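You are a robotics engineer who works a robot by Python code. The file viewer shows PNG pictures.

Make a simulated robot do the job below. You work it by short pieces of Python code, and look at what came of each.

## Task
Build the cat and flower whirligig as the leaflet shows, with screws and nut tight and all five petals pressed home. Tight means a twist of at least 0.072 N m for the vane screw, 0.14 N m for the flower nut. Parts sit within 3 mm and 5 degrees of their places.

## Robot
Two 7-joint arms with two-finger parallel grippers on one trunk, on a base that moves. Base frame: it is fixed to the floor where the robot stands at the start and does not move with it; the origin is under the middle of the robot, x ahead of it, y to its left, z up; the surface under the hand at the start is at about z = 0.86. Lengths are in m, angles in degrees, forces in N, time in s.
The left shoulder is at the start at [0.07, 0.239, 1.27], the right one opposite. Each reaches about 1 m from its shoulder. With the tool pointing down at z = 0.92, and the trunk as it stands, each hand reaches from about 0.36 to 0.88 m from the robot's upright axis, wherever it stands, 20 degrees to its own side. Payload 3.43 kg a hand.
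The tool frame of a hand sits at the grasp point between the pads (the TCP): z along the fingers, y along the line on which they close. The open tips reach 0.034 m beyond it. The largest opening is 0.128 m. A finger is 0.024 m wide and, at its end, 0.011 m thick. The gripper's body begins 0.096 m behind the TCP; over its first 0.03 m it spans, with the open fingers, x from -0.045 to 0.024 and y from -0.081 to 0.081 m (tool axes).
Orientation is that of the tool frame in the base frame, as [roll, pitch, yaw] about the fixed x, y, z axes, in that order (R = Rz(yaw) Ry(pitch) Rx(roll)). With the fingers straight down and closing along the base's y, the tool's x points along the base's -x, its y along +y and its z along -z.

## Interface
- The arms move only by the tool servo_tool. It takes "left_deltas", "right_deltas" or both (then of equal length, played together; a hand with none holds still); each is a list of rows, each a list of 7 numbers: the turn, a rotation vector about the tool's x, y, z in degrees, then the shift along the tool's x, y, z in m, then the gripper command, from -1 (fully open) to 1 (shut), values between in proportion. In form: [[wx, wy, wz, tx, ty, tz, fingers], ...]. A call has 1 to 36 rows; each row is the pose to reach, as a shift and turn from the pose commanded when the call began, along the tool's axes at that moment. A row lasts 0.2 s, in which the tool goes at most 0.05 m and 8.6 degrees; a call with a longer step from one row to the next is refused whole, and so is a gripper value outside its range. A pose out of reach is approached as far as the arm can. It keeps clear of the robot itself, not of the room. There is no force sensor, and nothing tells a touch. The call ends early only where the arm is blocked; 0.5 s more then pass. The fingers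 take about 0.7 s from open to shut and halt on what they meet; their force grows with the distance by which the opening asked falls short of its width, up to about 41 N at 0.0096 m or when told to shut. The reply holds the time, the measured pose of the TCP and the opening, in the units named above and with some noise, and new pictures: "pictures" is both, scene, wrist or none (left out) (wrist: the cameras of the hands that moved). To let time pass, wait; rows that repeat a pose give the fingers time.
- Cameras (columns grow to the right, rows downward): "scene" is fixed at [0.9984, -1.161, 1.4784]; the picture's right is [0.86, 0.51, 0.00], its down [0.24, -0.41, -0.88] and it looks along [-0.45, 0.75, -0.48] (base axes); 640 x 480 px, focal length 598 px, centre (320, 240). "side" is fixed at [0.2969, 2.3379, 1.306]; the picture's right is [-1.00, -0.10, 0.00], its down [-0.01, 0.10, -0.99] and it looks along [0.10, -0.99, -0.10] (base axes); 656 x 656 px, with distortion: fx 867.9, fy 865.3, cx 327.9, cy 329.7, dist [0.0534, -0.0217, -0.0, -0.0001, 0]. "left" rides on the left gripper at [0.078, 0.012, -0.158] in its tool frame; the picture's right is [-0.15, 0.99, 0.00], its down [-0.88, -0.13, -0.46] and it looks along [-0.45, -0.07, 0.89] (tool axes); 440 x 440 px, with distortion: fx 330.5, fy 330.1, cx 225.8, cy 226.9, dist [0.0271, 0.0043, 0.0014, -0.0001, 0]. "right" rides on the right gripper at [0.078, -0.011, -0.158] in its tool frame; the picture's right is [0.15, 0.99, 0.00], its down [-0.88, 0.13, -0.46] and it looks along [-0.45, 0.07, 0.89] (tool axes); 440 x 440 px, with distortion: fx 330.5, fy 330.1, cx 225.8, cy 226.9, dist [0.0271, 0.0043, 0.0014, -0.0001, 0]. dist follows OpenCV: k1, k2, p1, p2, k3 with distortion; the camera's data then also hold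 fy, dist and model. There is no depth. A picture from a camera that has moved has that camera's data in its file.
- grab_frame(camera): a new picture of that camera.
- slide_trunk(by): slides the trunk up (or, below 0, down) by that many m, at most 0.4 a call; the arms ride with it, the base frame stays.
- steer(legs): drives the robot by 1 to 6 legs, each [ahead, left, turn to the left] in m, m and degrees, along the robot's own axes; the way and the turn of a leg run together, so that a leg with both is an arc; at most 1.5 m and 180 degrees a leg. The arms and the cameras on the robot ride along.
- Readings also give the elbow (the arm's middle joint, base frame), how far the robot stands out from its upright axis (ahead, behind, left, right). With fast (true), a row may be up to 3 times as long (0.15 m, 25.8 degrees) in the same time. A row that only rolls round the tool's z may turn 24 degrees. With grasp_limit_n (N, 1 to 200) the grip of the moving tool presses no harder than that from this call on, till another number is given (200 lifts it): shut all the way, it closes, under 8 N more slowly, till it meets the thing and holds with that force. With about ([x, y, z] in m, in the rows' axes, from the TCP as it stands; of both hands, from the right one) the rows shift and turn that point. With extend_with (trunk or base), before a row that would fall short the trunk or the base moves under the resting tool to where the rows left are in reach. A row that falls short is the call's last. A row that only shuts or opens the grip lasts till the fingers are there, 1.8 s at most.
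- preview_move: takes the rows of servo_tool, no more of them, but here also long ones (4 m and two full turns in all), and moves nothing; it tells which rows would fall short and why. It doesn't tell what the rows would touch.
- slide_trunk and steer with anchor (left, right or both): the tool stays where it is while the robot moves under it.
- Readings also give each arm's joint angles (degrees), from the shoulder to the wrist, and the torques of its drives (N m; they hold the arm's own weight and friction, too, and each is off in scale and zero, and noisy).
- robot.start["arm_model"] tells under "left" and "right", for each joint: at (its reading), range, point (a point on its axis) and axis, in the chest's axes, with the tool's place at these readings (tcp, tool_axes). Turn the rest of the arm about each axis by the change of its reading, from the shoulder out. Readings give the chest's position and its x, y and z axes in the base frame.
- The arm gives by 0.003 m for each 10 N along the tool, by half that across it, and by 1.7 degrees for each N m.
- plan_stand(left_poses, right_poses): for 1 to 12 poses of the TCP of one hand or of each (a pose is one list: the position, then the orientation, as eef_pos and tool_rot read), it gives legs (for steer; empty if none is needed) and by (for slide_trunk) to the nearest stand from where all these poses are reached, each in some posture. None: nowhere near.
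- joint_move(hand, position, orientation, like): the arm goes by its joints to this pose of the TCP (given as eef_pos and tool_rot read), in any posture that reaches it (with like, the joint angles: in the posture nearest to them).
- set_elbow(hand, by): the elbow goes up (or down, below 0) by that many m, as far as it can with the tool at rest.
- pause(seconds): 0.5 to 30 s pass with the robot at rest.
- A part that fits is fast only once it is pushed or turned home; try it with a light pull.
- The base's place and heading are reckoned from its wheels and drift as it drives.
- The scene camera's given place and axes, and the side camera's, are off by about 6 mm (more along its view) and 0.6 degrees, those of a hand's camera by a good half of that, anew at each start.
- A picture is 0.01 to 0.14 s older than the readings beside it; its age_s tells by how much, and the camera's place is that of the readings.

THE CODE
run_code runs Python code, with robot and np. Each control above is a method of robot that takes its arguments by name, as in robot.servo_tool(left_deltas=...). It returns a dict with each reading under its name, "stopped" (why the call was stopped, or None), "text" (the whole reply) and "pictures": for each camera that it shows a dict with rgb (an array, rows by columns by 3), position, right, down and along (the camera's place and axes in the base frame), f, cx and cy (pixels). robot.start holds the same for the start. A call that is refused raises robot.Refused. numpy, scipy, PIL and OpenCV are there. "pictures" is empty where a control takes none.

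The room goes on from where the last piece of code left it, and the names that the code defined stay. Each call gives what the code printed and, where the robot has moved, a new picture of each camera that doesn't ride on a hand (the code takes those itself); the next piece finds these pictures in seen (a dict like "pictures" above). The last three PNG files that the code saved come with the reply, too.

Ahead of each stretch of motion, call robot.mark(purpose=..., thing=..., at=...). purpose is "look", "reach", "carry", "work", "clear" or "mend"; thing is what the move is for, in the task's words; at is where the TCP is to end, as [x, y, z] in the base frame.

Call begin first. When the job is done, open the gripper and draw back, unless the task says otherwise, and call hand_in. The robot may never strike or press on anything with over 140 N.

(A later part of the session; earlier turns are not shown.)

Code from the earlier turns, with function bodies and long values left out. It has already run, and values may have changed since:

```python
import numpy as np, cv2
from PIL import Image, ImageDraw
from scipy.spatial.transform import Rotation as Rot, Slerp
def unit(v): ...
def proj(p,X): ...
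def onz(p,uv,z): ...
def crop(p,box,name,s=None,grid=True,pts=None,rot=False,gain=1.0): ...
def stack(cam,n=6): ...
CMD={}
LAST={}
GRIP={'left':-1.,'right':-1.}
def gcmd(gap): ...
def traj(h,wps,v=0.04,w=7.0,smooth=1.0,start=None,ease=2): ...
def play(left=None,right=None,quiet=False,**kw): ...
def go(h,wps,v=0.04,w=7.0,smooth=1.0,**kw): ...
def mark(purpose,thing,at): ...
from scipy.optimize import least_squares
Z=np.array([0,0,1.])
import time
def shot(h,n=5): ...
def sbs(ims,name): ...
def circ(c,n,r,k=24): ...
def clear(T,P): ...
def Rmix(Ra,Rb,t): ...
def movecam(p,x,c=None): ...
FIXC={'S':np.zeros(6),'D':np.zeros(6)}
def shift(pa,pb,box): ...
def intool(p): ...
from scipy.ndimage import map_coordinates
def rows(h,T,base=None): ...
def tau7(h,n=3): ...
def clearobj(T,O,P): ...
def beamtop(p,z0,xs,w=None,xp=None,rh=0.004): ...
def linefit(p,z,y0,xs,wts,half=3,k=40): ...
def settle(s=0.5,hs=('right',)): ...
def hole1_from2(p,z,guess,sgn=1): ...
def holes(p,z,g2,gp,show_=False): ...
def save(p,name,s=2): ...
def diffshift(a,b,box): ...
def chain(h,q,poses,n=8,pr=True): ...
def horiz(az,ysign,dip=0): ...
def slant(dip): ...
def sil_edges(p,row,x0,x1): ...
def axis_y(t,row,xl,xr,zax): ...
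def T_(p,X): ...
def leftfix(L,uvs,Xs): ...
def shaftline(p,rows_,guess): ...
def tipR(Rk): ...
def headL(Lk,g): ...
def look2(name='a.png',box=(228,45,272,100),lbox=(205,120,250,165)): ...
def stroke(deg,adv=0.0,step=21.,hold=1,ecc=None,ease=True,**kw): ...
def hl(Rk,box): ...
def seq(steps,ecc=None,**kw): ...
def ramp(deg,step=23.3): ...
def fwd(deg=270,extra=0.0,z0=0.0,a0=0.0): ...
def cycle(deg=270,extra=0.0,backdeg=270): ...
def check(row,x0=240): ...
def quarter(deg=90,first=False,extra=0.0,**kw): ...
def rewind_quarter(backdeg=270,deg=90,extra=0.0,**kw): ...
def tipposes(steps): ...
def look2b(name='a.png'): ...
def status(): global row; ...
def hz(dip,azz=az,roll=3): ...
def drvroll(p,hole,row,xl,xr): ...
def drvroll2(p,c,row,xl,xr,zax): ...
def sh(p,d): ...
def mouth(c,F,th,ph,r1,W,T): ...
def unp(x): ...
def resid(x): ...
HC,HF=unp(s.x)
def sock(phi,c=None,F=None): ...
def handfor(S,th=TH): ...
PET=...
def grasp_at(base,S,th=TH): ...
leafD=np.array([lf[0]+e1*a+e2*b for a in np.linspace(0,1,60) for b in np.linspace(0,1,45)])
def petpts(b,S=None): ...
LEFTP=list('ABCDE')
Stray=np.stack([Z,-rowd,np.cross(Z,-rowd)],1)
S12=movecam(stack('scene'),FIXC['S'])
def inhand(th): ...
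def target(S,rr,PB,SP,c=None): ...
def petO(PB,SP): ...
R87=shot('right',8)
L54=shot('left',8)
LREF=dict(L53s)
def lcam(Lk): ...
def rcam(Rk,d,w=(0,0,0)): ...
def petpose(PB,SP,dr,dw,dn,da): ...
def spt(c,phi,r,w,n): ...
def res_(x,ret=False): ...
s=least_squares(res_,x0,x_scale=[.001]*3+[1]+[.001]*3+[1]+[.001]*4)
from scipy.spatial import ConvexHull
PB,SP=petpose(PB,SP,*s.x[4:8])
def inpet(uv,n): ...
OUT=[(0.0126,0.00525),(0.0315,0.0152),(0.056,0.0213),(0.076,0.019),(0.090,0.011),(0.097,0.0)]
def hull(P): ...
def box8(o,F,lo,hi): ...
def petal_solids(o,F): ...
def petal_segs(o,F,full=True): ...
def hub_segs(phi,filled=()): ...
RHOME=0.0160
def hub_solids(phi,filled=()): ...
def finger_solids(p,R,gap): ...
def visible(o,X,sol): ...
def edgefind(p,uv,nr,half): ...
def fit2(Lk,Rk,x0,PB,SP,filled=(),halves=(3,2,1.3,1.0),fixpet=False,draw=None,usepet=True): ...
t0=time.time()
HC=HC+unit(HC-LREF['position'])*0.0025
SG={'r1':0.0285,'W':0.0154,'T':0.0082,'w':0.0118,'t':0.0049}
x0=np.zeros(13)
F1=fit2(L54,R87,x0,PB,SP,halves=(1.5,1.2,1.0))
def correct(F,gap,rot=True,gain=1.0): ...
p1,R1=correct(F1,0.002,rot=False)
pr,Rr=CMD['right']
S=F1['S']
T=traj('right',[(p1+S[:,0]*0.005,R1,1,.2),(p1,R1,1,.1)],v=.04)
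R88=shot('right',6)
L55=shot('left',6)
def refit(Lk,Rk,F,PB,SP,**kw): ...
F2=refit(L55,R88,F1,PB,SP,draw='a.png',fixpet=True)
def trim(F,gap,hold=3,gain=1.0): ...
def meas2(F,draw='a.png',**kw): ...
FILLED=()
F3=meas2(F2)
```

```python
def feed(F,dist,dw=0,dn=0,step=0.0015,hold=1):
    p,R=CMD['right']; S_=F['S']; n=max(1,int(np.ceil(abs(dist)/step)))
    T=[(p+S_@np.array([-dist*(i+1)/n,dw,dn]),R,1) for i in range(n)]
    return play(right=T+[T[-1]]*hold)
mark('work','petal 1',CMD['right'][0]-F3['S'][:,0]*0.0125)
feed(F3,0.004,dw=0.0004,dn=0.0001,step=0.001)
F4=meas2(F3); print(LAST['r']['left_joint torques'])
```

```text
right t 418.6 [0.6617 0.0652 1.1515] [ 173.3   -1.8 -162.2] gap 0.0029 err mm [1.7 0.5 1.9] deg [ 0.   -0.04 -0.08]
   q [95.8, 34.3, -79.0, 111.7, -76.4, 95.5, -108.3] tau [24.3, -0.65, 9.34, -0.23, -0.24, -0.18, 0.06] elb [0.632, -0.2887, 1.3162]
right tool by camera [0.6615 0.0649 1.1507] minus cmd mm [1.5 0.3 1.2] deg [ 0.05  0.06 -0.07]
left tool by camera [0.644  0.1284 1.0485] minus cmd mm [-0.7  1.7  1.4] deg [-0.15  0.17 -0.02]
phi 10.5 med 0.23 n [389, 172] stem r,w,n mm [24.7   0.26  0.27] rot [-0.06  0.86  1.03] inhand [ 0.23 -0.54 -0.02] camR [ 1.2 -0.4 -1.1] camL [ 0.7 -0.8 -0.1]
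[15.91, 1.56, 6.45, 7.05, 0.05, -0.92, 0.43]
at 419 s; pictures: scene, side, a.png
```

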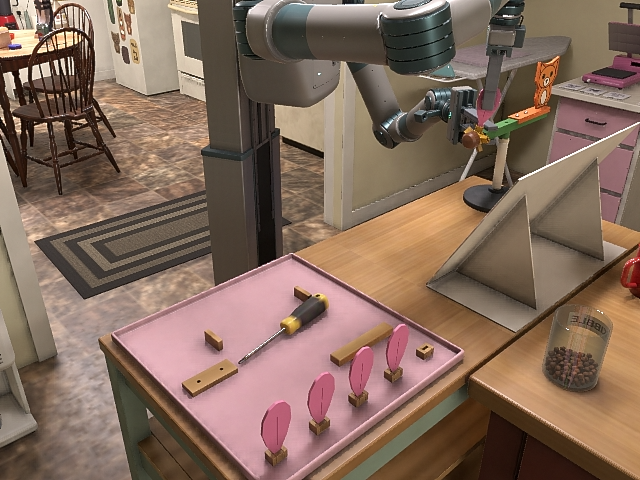

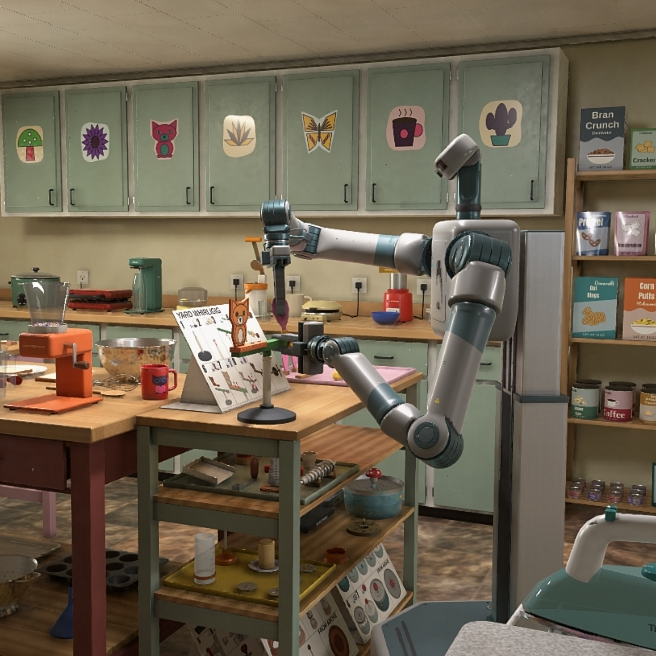

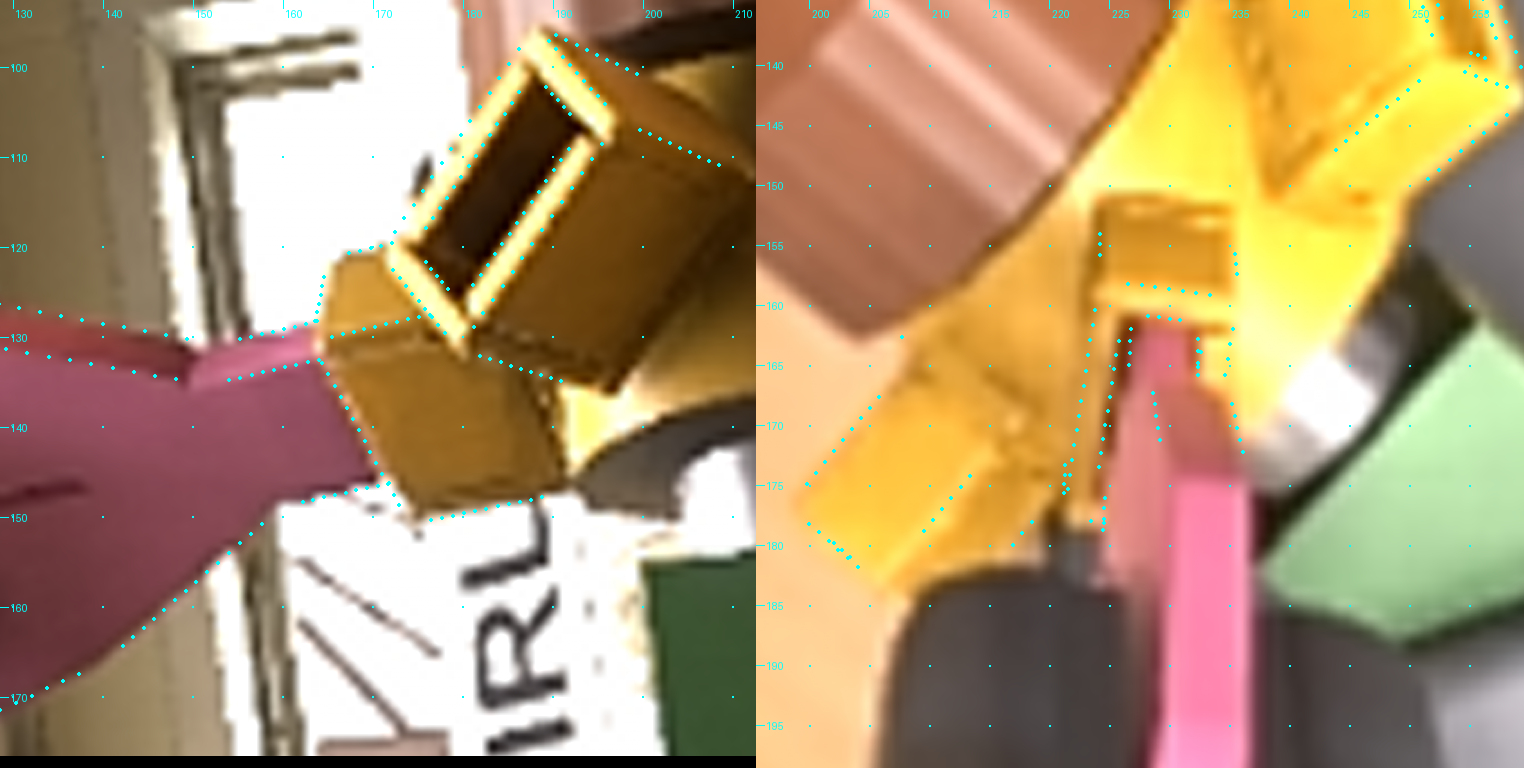

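```python
feed(F4,0.005); F5=meas2(F4,draw=None); print(LAST['r']['left_joint torques'])
feed(F5,0.003); F6=meas2(F5); print(LAST['r']['left_joint torques'])
```

```text
right t 419.7 [0.6612 0.0641 1.1447] [ 173.4   -1.8 -162.2] gap 0.0029 err mm [ 2.  -0.8  0.1] deg [-0.09 -0.07 -0.07]
   q [95.8, 34.5, -80.1, 112.1, -76.8, 94.5, -108.4] tau [23.87, -1.17, 9.67, -0.65, -0.21, -0.19, 0.11] elb [0.6334, -0.2867, 1.3165]
right tool by camera [0.661  0.0649 1.1447] minus cmd mm [ 1.9 -0.   0. ] deg [-0.    0.09 -0.15]
left tool by camera [0.644  0.1283 1.0485] minus cmd mm [-0.7  1.6  1.4] deg [-0.14  0.16 -0.01]
phi 12.0 med 0.24 n [361, 158] stem r,w,n mm [19.25  0.33  0.05] rot [-0.15  0.01 -0.14] inhand [ 0.23 -0.53 -0.02] camR [ 1.3 -0.3 -0.5] camL [ 0.8 -0.8 -0.2]
[16.05, 1.49, 6.39, 7.06, 0.12, -1.03, 0.37]
right t 420.5 [0.661  0.0648 1.1425] [ 173.4   -1.8 -162.2] gap 0.0029 err mm [ 2.4 -0.3  0.8] deg [-0.09 -0.07 -0.07]
   q [95.6, 34.6, -80.2, 112.4, -77.0, 94.3, -108.2] tau [23.88, -0.2, 9.71, 0.49, -0.24, -0.09, 0.11] elb [0.6315, -0.2883, 1.3158]
right tool by camera [0.6603 0.0635 1.1424] minus cmd mm [ 1.7 -1.6  0.7] deg [-0.02 -0.02 -0.03]
left tool by camera [0.644  0.1283 1.0483] minus cmd mm [-0.7  1.6  1.2] deg [-0.05  0.15 -0.03]
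phi 12.1 med 0.23 n [349, 146] stem r,w,n mm [17.21  0.08  0.17] rot [-0.04 -0.15 -0.36] inhand [ 0.24 -0.49 -0.02] camR [ 1.2  1.3 -0.2] camL [ 0.7 -0.7 -0.1]
[17.19, 2.45, 6.02, 7.21, 0.27, -1.24, 0.31]
at 421 s; pictures: scene, side, a.png
```

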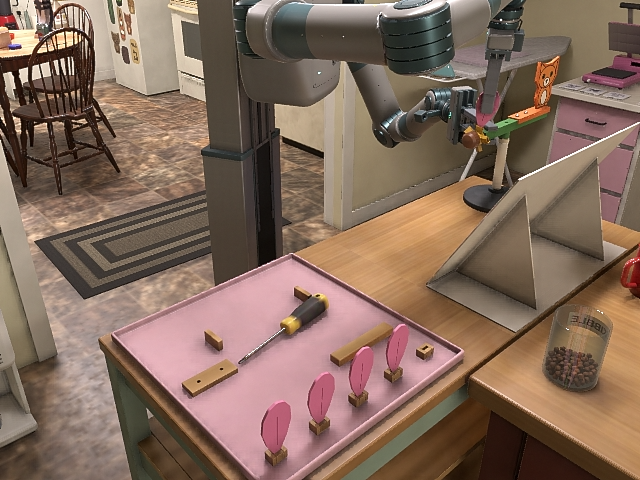

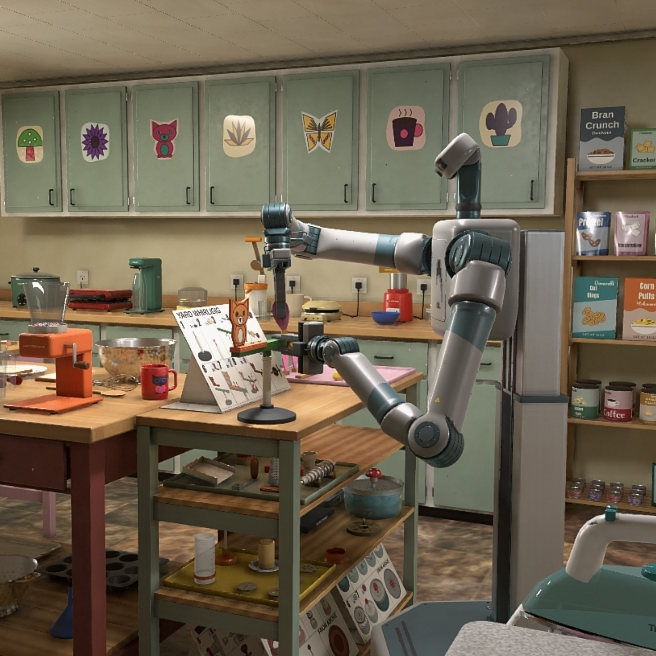

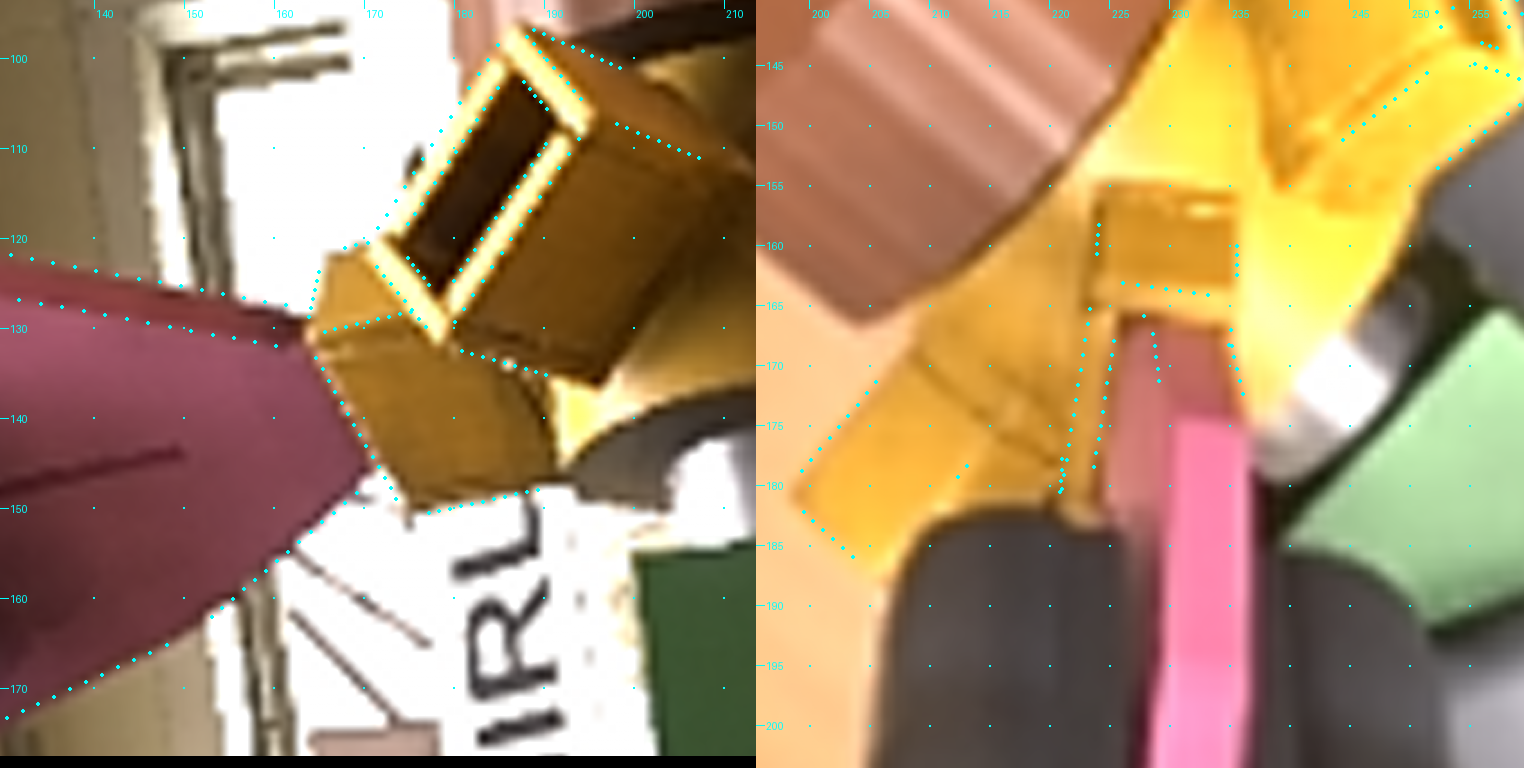

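```python
feed(F6,0.003); F7=meas2(F6,draw=None); print(LAST['r']['left_joint torques'],LAST['r']['left_eef_pos'],LAST['r']['left_tool_rot'])
if F7['off'][0]>0.0162:
    feed(F7,0.003); F8=meas2(F7); print(LAST['r']['left_joint torques'],LAST['r']['left_eef_pos'],LAST['r']['left_tool_rot'])
else: F8=meas2(F7)
```

```text
right t 421.4 [0.6589 0.0641 1.1408] [ 173.3   -1.8 -162.3] gap 0.0029 err mm [ 0.9 -1.2  2. ] deg [ 0.   -0.04 -0.18]
   q [95.4, 34.6, -80.2, 112.7, -77.3, 94.2, -107.9] tau [22.06, -1.63, 8.4, -0.02, 0.1, -0.18, 0.05] elb [0.6296, -0.2888, 1.3155]
right tool by camera [0.6597 0.0637 1.1405] minus cmd mm [ 1.8 -1.5  1.8] deg [-0.11 -0.19 -0.12]
left tool by camera [0.6442 0.1285 1.0489] minus cmd mm [-0.5  1.8  1.8] deg [ 0.45  0.07 -0.29]
phi 12.1 med 0.25 n [352, 132] stem r,w,n mm [16.04  0.19  0.2 ] rot [-0.13 -0.27 -0.47] inhand [ 0.25 -0.25 -0.02] camR [1.2 1.2 0.6] camL [ 0.8 -0.7 -0.1]
[18.28, 1.02, 6.63, 7.82, 0.15, -1.49, 0.58] [0.6445, 0.1279, 1.0483] [-90.3, 0.5, -135.2]
right tool by camera [0.6597 0.0637 1.1405] minus cmd mm [ 1.8 -1.5  1.8] deg [-0.11 -0.19 -0.12]
left tool by camera [0.6442 0.1285 1.0489] minus cmd mm [-0.5  1.8  1.8] deg [ 0.45  0.07 -0.29]
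phi 12.1 med 0.25 n [351, 134] stem r,w,n mm [16.07  0.23  0.19] rot [-0.13 -0.26 -0.46] inhand [ 0.26 -0.21 -0.01] camR [1.2 1.2 0.6] camL [ 0.8 -0.7 -0.1]
at 421 s; pictures: scene, side, a.png
```

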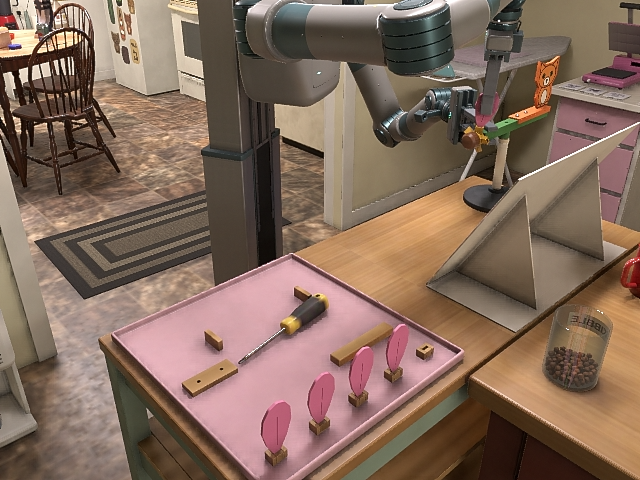

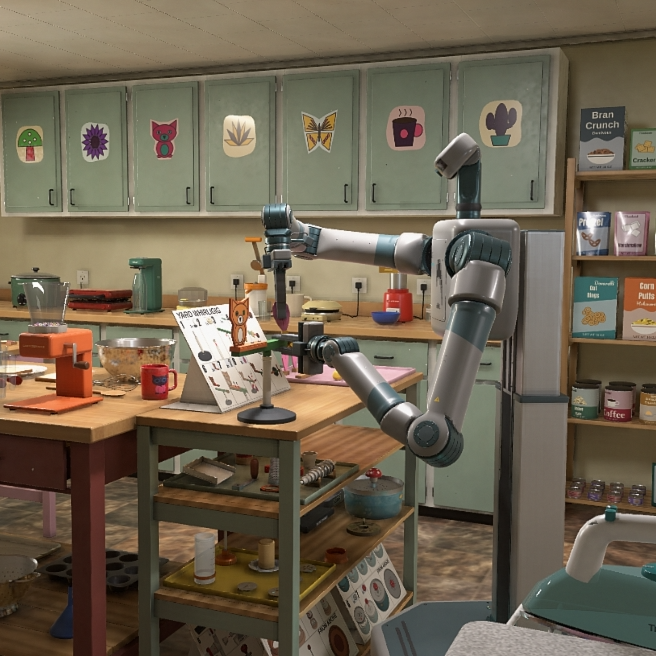

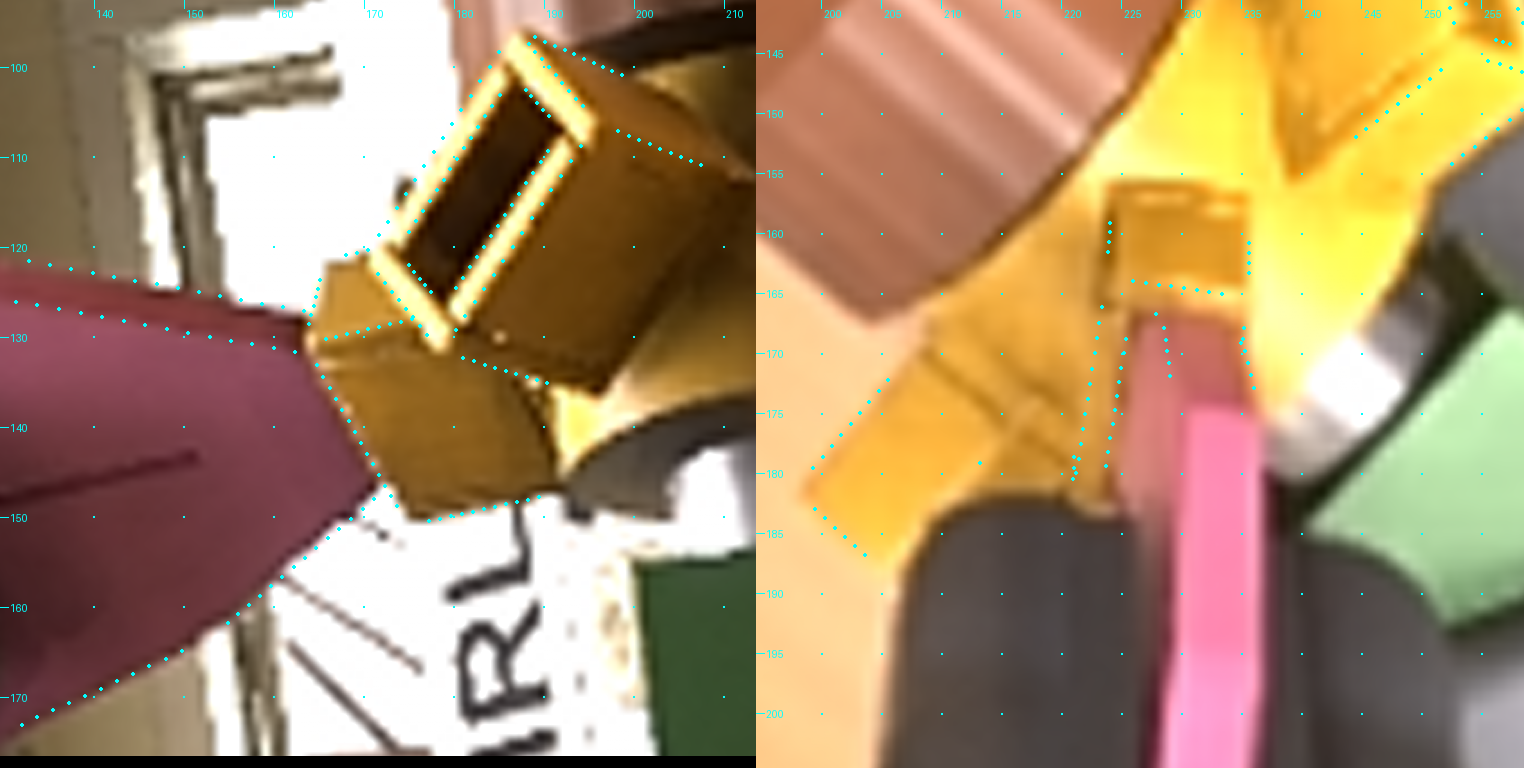

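```python
def linfo(): r=LAST['r']; print('   left',r['left_joint torques'],r['left_eef_pos'],r['left_tool_rot'])
feed(F8,0.0035); F9=meas2(F8); linfo()
```

```text
right t 422.3 [0.6592 0.0654 1.1387] [ 173.4   -1.9 -162.4] gap 0.0029 err mm [ 2.  -0.1  3.3] deg [-0.12  0.02 -0.27]
   q [95.2, 34.5, -80.2, 112.6, -77.4, 94.2, -108.1] tau [18.97, -1.93, 6.13, -0.18, -0.22, -0.56, 0.03] elb [0.6334, -0.2921, 1.3124]
right tool by camera [0.6602 0.0643 1.1394] minus cmd mm [ 2.9 -1.2  4. ] deg [-0.04  0.04 -0.07]
left tool by camera [0.6441 0.1284 1.0484] minus cmd mm [-0.6  1.7  1.3] deg [ 0.81  0.04 -0.29]
phi 12.3 med 0.26 n [359, 128] stem r,w,n mm [16.34  0.52  0.19] rot [-0.08 -0.24 -0.42] inhand [ 0.28  0.11 -0.  ] camR [1.1 0.5 2. ] camL [ 0.7 -0.6  0. ]
   left [19.51, 0.03, 7.33, 8.84, 0.53, -2.45, 0.67] [0.644, 0.1273, 1.0462] [-90.7, 0.6, -135.2]
at 422 s; pictures: scene, side, a.png
```

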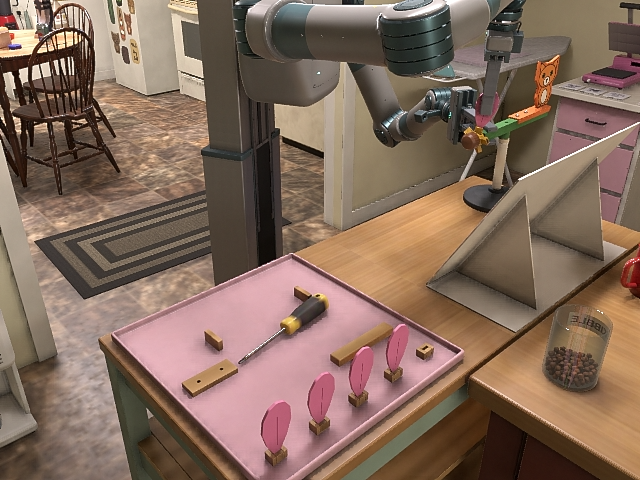

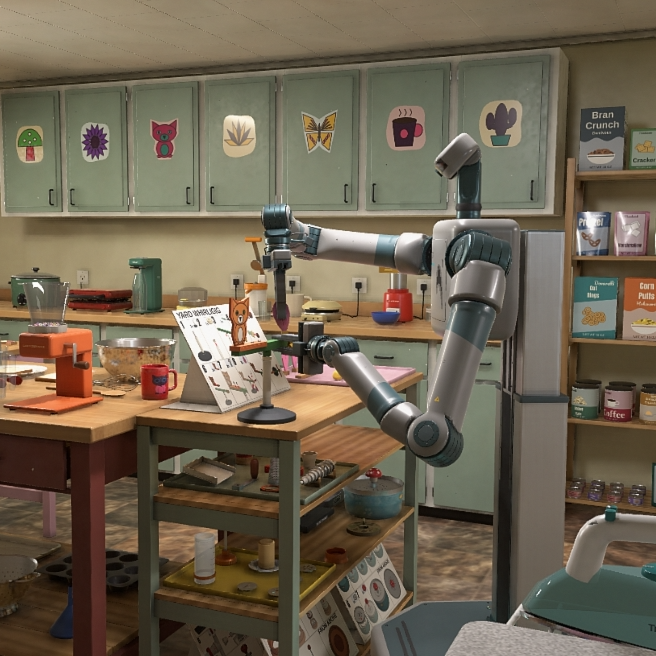

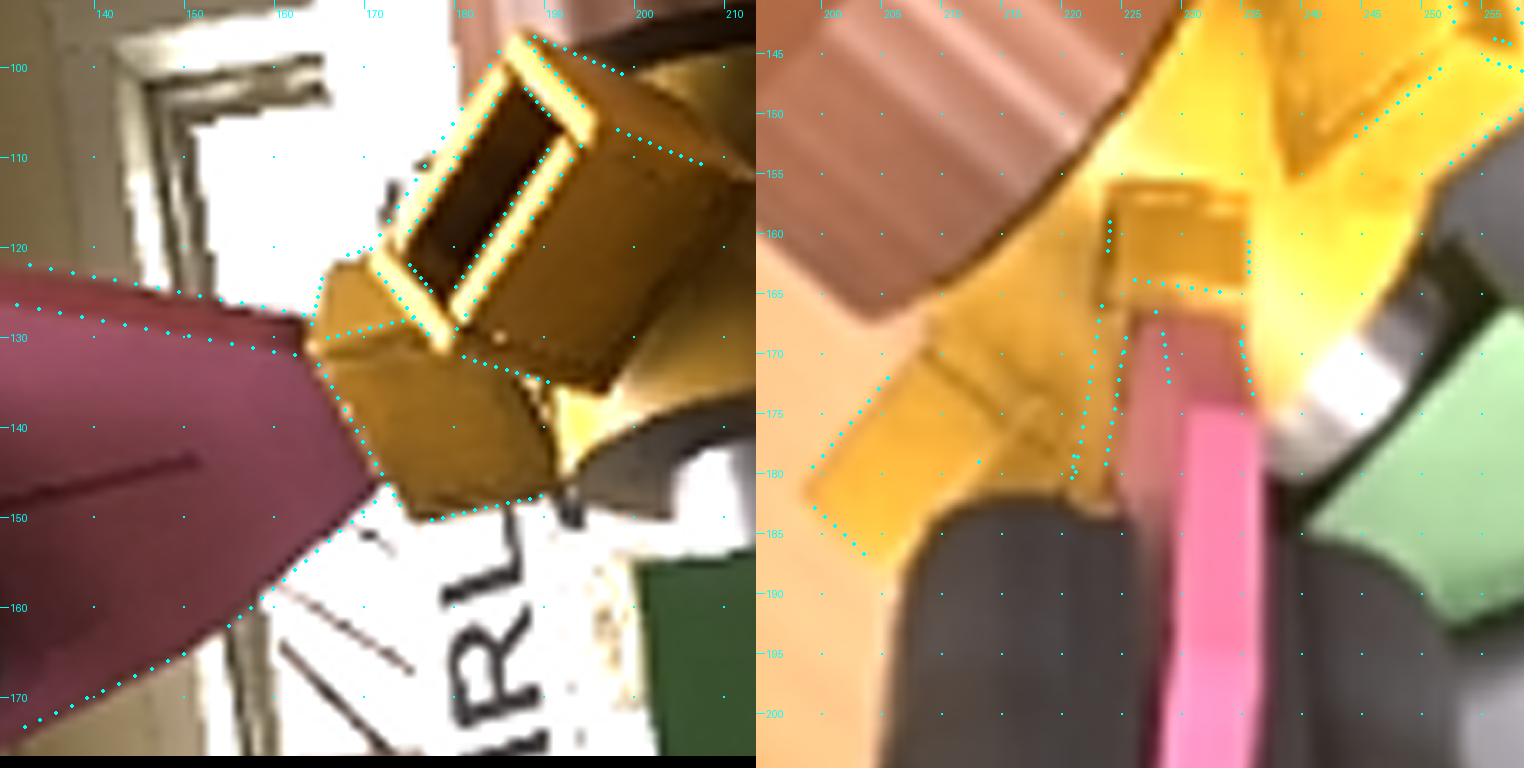

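```python
def veinend(F):
    L=F['Lq']; im=L['rgb'][:,:,0].astype(float)
    a=proj(L,F['pw']+F['Sw']@[0.030,0,.002])[0]; b=proj(L,F['pw']+F['Sw']@[0.018,0,.002])[0]; d=unit(b-a); n_=np.array([-d[1],d[0]])
    ts=np.arange(0,np.linalg.norm(b-a),0.25); pr_=[]
    for t_ in ts:
        Q=a+d*t_+np.outer(np.arange(-3,3.1,.5),n_); v=map_coordinates(im,[Q[:,1],Q[:,0]],order=1); pr_.append(np.median(v[[0,1,-2,-1]])-v.min())
    pr_=np.array(pr_); i=np.where(pr_>0.5*np.median(pr_[:16]))[0].max(); return np.round(a+d*ts[i],2)
print(veinend(F6),veinend(F8),veinend(F9))
feed(F9,-0.0075,step=0.0025); F10=meas2(F8); linfo(); print(veinend(F10))
```

```text
[150.05 143.48] [151.38 143.28] [151.83 143.56]
right t 423.4 [0.6605 0.0646 1.1419] [ 173.4   -2.  -162.4] gap 0.0029 err mm [ 1.7 -0.4 -0.8] deg [-0.16  0.12 -0.27]
   q [95.5, 34.5, -80.1, 112.3, -77.0, 94.5, -108.2] tau [25.29, -0.11, 10.07, -0.61, -0.19, -0.24, 0.01] elb [0.6324, -0.288, 1.3146]
right tool by camera [0.6604 0.0653 1.1445] minus cmd mm [1.6 0.3 1.8] deg [-0.12  0.11 -0.03]
left tool by camera [0.643  0.1268 1.0489] minus cmd mm [-1.7  0.1  1.8] deg [-0.28  0.23  0.03]
phi 12.0 med 0.22 n [340, 124] stem r,w,n mm [19.91  1.61 -0.25] rot [-0.06 -0.15 -0.11] inhand [ 0.28  2.28 -0.01] camR [ 0.8 -1.4  0.5] camL [ 0.7 -0.7 -0.6]
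   left [17.97, 1.51, 6.36, 7.4, 0.13, -1.31, 0.19] [0.645, 0.1281, 1.0483] [-90.0, -0.3, -135.0]
[151.5  144.98]
at 424 s; pictures: scene, side, a.png
```

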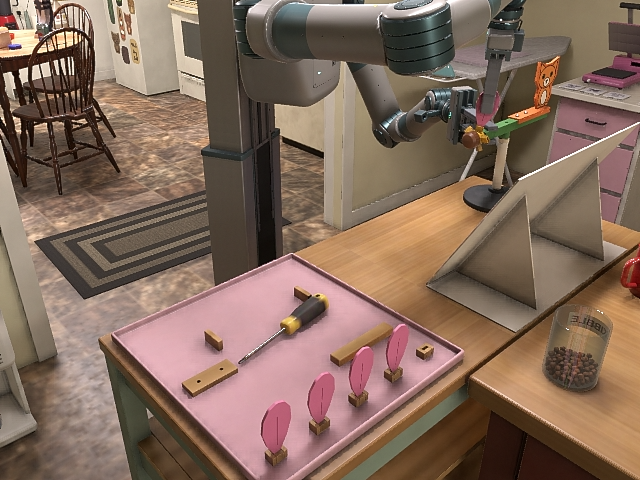

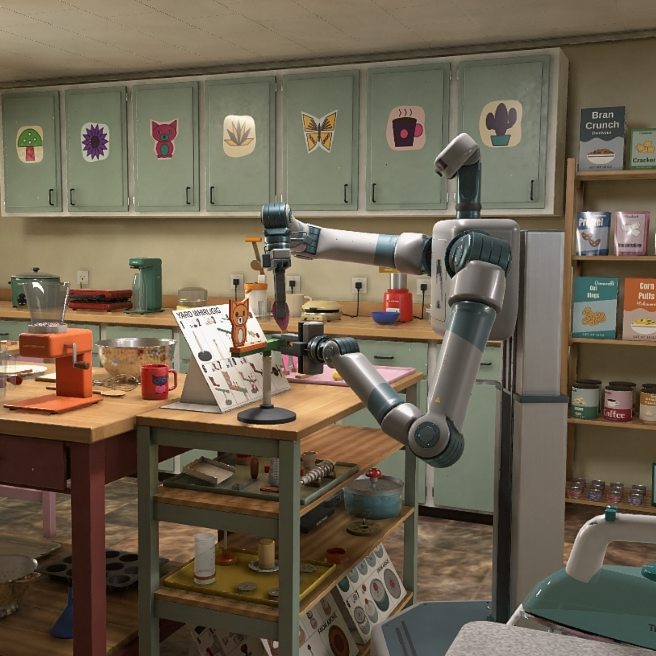

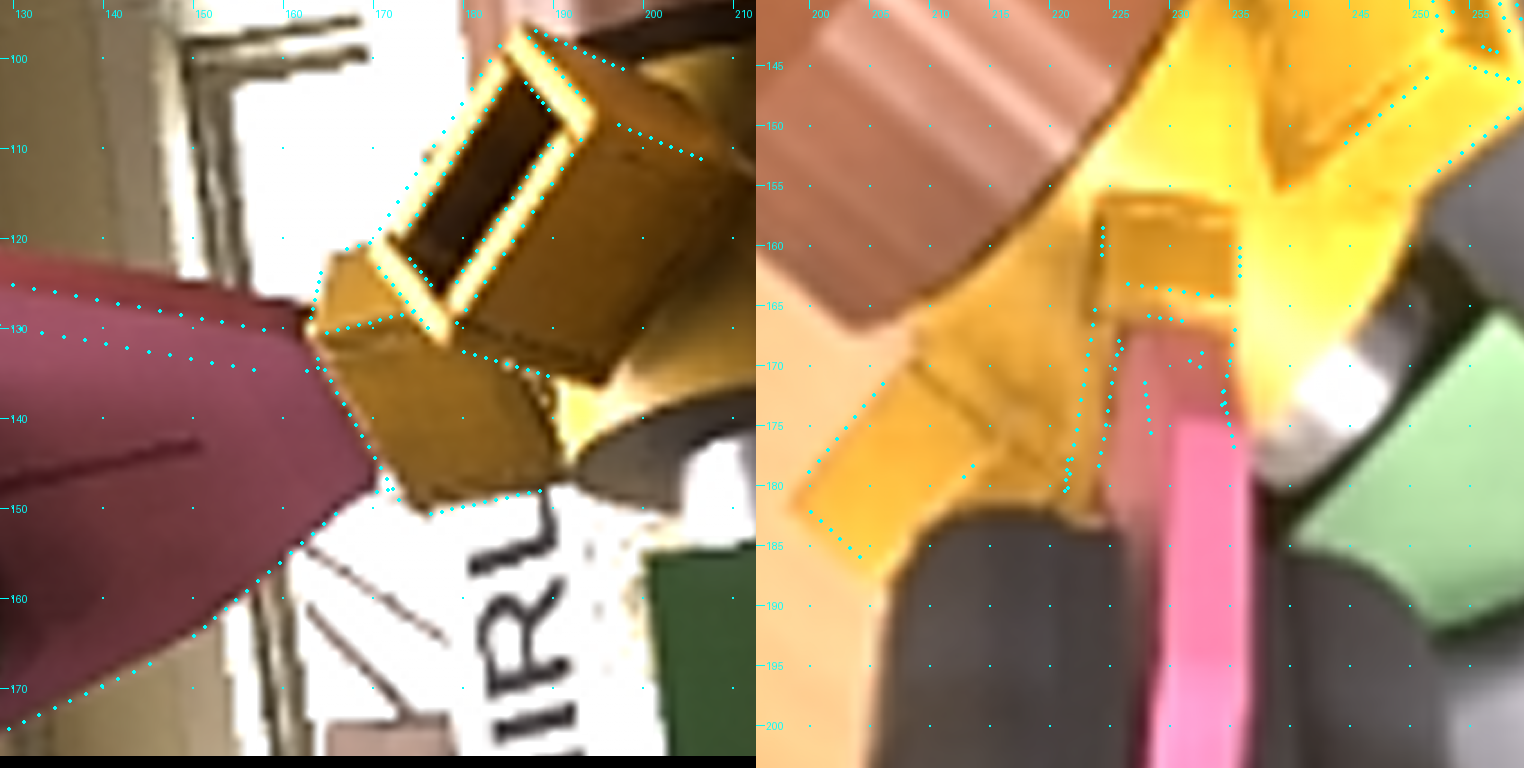

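```python
def release_and_fetch(S_,k,th,relax=0.0012,nxt=True):
    p,R=CMD['right']; p=p-S_[:,0]*relax; g=gcmd(.018)
    mark('clear','petal',p-R[:,2]*.08)
    T0=[(p,R,1),(p,R,g),(p,R,g)]
    play(right=T0,quiet=True)
    pG,RG=grasp_at(PET[k],Stray,th); pG=pG-np.array([0.0006,0.0002,0]); pre=pG-RG[:,2]*0.062
    up=p-R[:,2]*.085
    w=[(p-R[:,2]*.03,R,g,.6),(up,R,g,.9),(np.array([0.645,-0.12,1.20]),Rmix(R,RG,.3),gcmd(.022)),(np.array([0.655,-0.36,1.11]),Rmix(R,RG,.8),gcmd(.026)),(pre+np.array([-0.012,-0.003,0.022]),RG,gcmd(.026),.8),(pre,RG,gcmd(.024),.6),(pG-RG[:,2]*.025,RG,gcmd(.02),.5),(pG,RG,gcmd(.017),.35)]
    T=traj('right',w,v=.044,w=7.8)
    return T,pG
others=lambda k: np.vstack([petpts(PET[j]) for j in LEFTP if j!=k])
sweepP=np.vstack([circ(HC+HF[:,2]*a,HF[:,2],r_,48) for a,r_ in ((0,.113),(-.012,.095),(.012,.095),(-.013,.07),(.013,.07))])
T,pG=release_and_fetch(F8['S'],'D',22)
print(len(T),clear(T,leafD),clear(T,others('D')),clear(T,petpts(PET['D'])),[clear([t_],sweepP)[0] for t_ in T[:10]])
tx=robot.preview_move(right_deltas=rows('right',T[:36]))['text']; print(tx)
if 'every row' in tx and len(T)<=36 and clear(T,leafD)[0]>0.02:
    mark('reach','petal 2',pG)
    play(right=T)
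    R89=shot('right'); L56=shot('left',1); save(R89,'a.png'); save(L56,'b.png')
```

```text
29 (np.float64(0.0446), 24, 'cam') (np.float64(0.0327), 28, 'f1') (np.float64(0.008), 28, 'f1b') [np.float64(0.0), np.float64(0.0), np.float64(0.0), np.float64(0.0172), np.float64(0.0309), np.float64(0.051), np.float64(0.0787), np.float64(0.1102), np.float64(0.14), np.float64(0.1666)]
every row is in reach
STOPPED stopped in row 29 (right hand): the arm was blocked; the commanded pose is now the measured one
t: 430.6
left_eef_pos: [0.6464, 0.1273, 1.0484]
left_tool_rot: [-90.3, 0.2, -134.9]
left_finger_gap: 0.019
left_joint angles: [15.2, 21.9, -38.5, 129.3, -148.1, 33.6, -89.9]
left_joint torques: [17.27, 0.28, 2.45, 7.03, 1.11, -0.49, 0.51]
left_elbow: [0.2544, 0.4908, 0.8876]
right_eef_pos: [0.7481, -0.5102, 0.9767]
right_tool_rot: [177.0, 22.8, 72.4]
right_finger_gap: 0.0181
right_joint angles: [86.9, 74.8, -97.5, 87.6, -109.7, 92.2, -48.7]
right_joint torques: [16.68, 1.53, 10.07, 0.62, -0.58, 0.21, 0.13]
right_elbow: [0.4419, -0.5149, 1.2589]
right joints allow a turn about the tool's z of: [220.0, -120.0]
trunk travel left (down, up): [-0.754, 0.186]
robot x, y, heading: [0.1191, 0.0836, 10.0]
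stands out: [0.603, 0.299, 0.459, 0.723]
chest position: [0.1266, 0.0815, 1.2716]
chest axes: [[0.9851, 0.1722, -0.0034], [-0.1722, 0.9851, 0.0026], [0.0038, -0.002, 1.0]]
stopped in row 29 (right hand): the arm was blocked; the commanded pose is now the measured one
right t 430.6 [ 0.7481 -0.5102  0.9767] [177.   22.8  72.4] gap 0.0181 err mm [14.3  5.4 32.1] deg [-1.59 -2.41  0.45]
   q [86.9, 74.8, -97.5, 87.6, -109.7, 92.2, -48.7] tau [16.68, 1.53, 10.07, 0.62, -0.58, 0.21, 0.13] elb [0.4419, -0.5149, 1.2589]
right tool by camera [ 0.7462 -0.5066  0.9827] minus cmd mm [-1.9  3.6  6. ] deg [ 0.13  0.07 -0.04]
left tool by camera [0.6459 0.1276 1.0485] minus cmd mm [1.3 0.9 1.4] deg [ 0.08  0.35 -0.53]
at 434 s; pictures: scene, side, a.png, b.png
```

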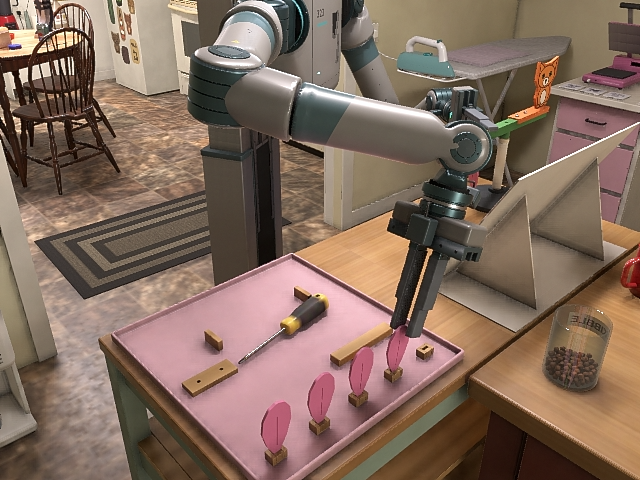

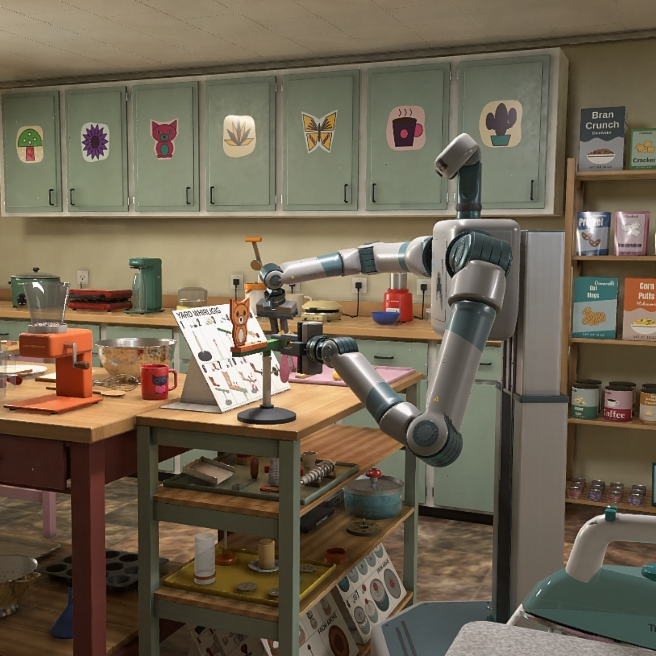

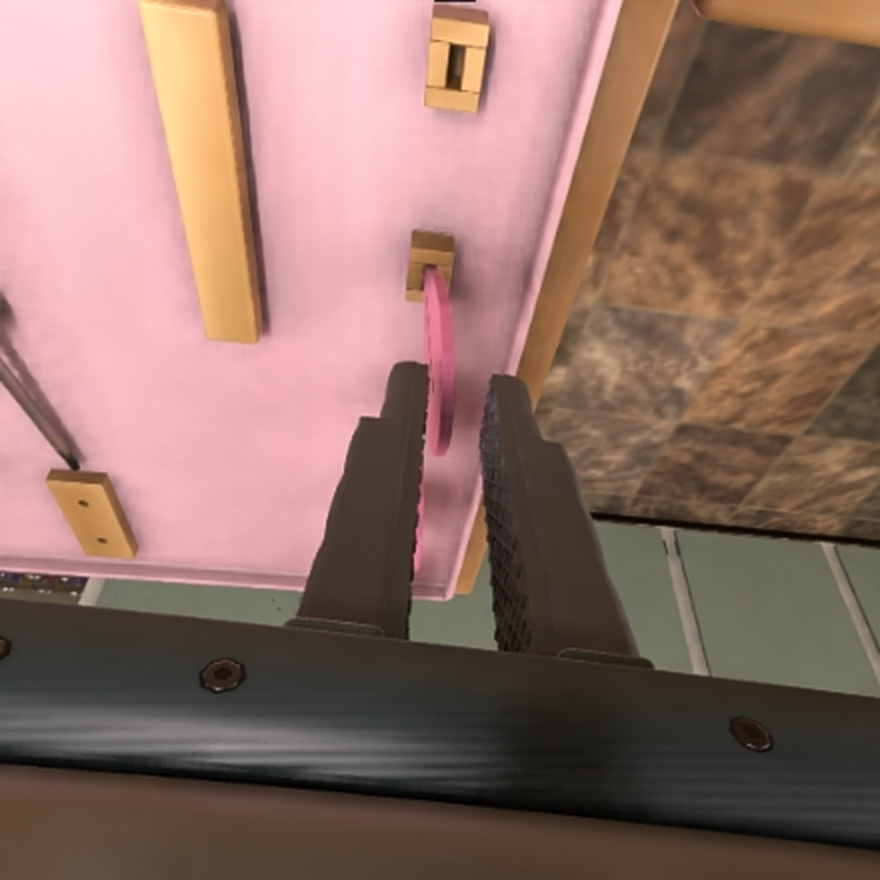

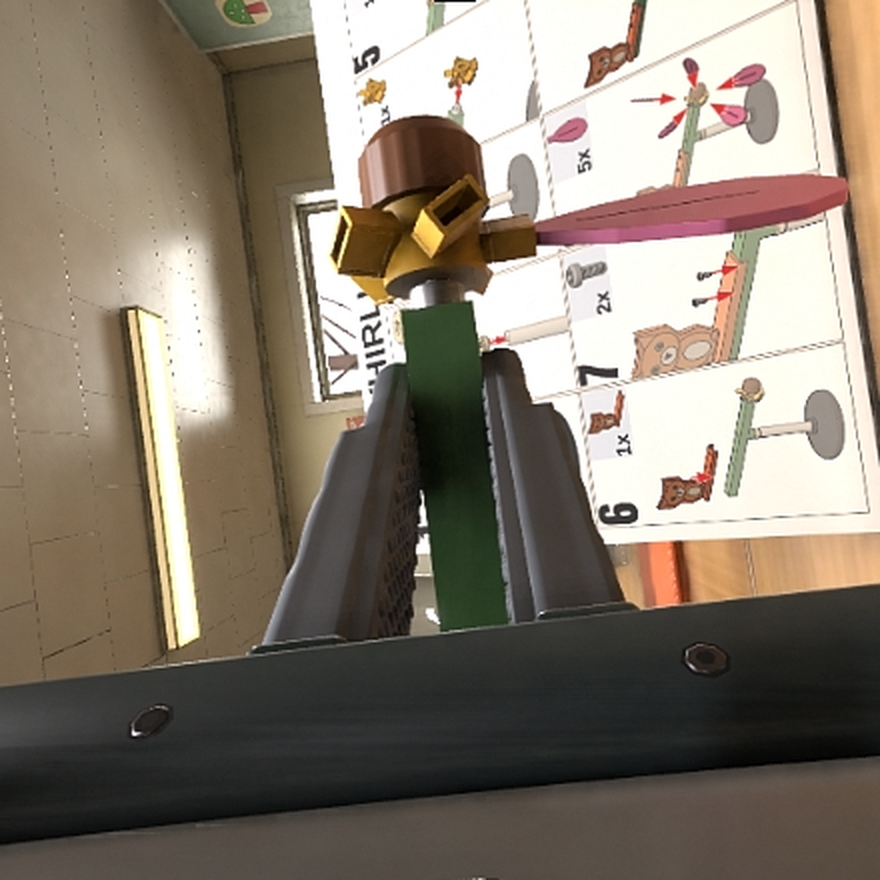

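```python
print(CMD['right'],GRIP)
R90=shot('right'); S13=movecam(stack('scene'),FIXC['S'])
print('holders',onz(R90,(228.0,33.0),0.879),PET['E'],onz(R90,(214.7,138.5),0.879),PET['D'])
print('tray shift',shift(S12,S13,(170,350,250,410)),shift(S12,S13,(250,390,340,470)),'leaflet',shift(S12,S13,(500,170,630,320)))
sbs([crop(R90,(190,105,260,245),'a.png',s=7),crop(S13,(370,280,450,390),'a.png',s=8)],'a.png')
print([ (np.round(t_[0]-pG,4), round((1-t_[2])/2*0.128,4)) for t_ in T[18:]])
```

```text
(array([ 0.7481, -0.5102,  0.9767]), array([[ 0.2787,  0.958 , -0.0671],
       [ 0.8787, -0.2826, -0.3847],
       [-0.3875,  0.0482, -0.9206]])) {'left': 1, 'right': 0.734375}
right tool by camera [ 0.7466 -0.5066  0.9826] minus cmd mm [-1.5  3.6  5.9] deg [ 0.1   0.08 -0.03]
holders [ 0.7543 -0.4506  0.879 ] [ 0.7546 -0.4492  0.8655] [ 0.7336 -0.522   0.879 ] [ 0.7331 -0.5197  0.8655]
tray shift (array([ 0.1318, -0.0397], dtype=float32), 0.9943014462001527) (array([ 0.3967, -0.0899], dtype=float32), 0.9802269511283055) leaflet (array([ 0.0009, -0.0187], dtype=float32), 0.999087699900487)
[(array([-0.0606,  0.1219,  0.1441]), 0.026), (array([-0.0468,  0.0962,  0.128 ]), 0.026), (array([-0.0329,  0.0705,  0.1118]), 0.026), (array([-0.0184,  0.0443,  0.0947]), 0.026), (array([-0.0056,  0.0266,  0.0772]), 0.0254), (array([0.0028, 0.0197, 0.0579]), 0.0239), (array([0.0042, 0.0144, 0.0376]), 0.0217), (array([0.0024, 0.008 , 0.0207]), 0.0196), (array([0.0009, 0.003 , 0.0078]), 0.018), (array([0.0001, 0.0004, 0.0011]), 0.0171), (array([0., 0., 0.]), 0.017)]
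at 435 s; pictures: a.png
```

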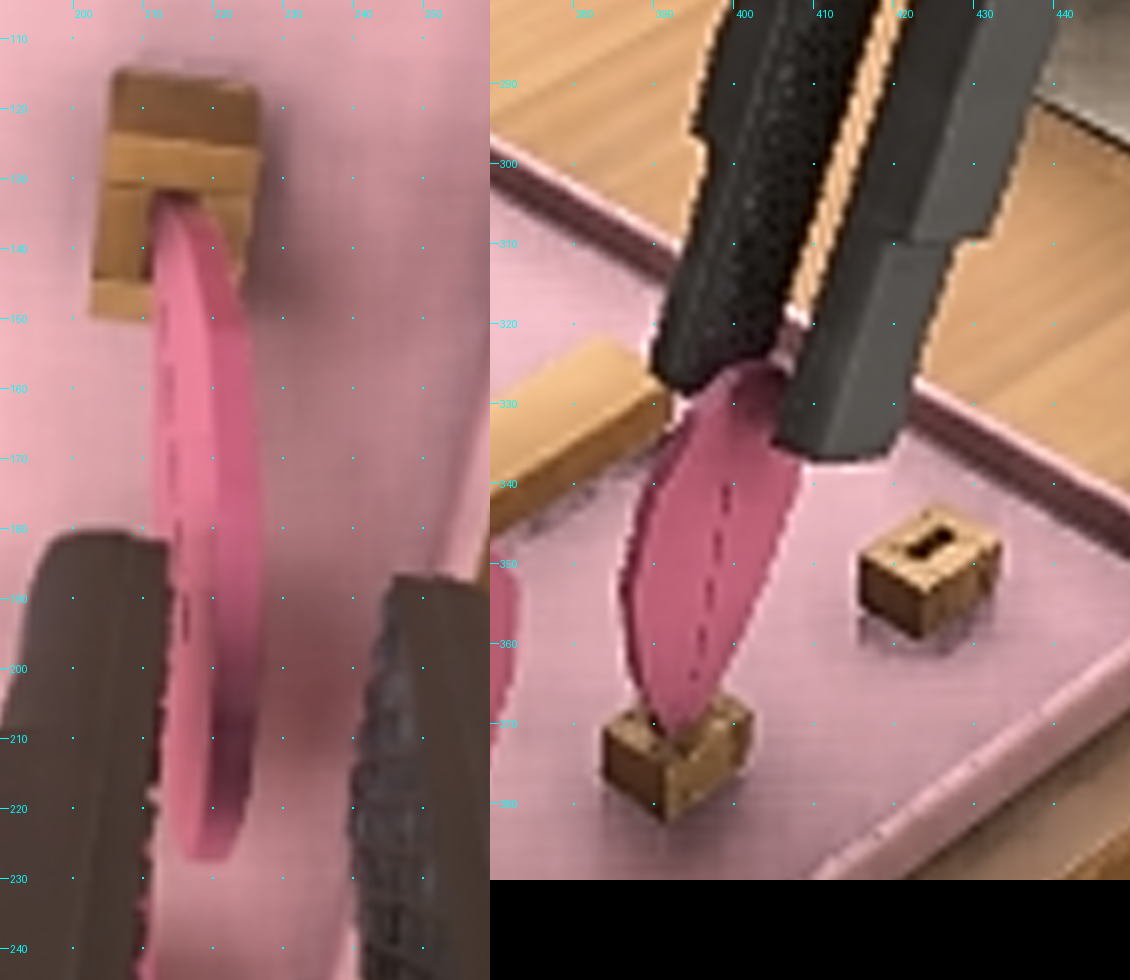

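```python
CMD['right']=(R90['tp'].copy()-np.array([0.0005,0,0]),R90['tR'].copy())
PET['D']=np.array([0.7336,-0.5210,0.8655])
pG,RG=grasp_at(PET['D'],Stray,22); pG=pG-np.array([0.0005,0.0,0])
mark('mend','petal 2',pG)
go('right',[(pG-RG[:,2]*0.038,RG,gcmd(.028),.2)])
R91=shot('right'); t=intool(R91)
print('holder in tool',T_(R91,PET['D']+Z*.0135)); crop(R91,(190,105,270,245),'a.png',s=7,pts=proj(R91,np.array([PET['D']+Z*.0135,PET['D']+Z*.097])))
```

```text
right t 437.4 [ 0.7388 -0.5031  0.9791] [-180.    22.1   73. ] gap 0.0277 err mm [ 0.3 -0.  -0.8] deg [-0.1   0.03 -0.09]
   q [86.8, 74.6, -97.1, 87.1, -107.3, 93.8, -49.6] tau [17.27, 0.76, 10.57, -0.06, -0.46, 0.29, 0.06] elb [0.4409, -0.514, 1.2617]
right tool by camera [ 0.7397 -0.5018  0.9801] minus cmd mm [1.2 1.3 0.3] deg [-0.04  0.09 -0.05]
holder in tool [ 0.0193 -0.0001  0.1013]
at 439 s; pictures: scene, side, a.png
```

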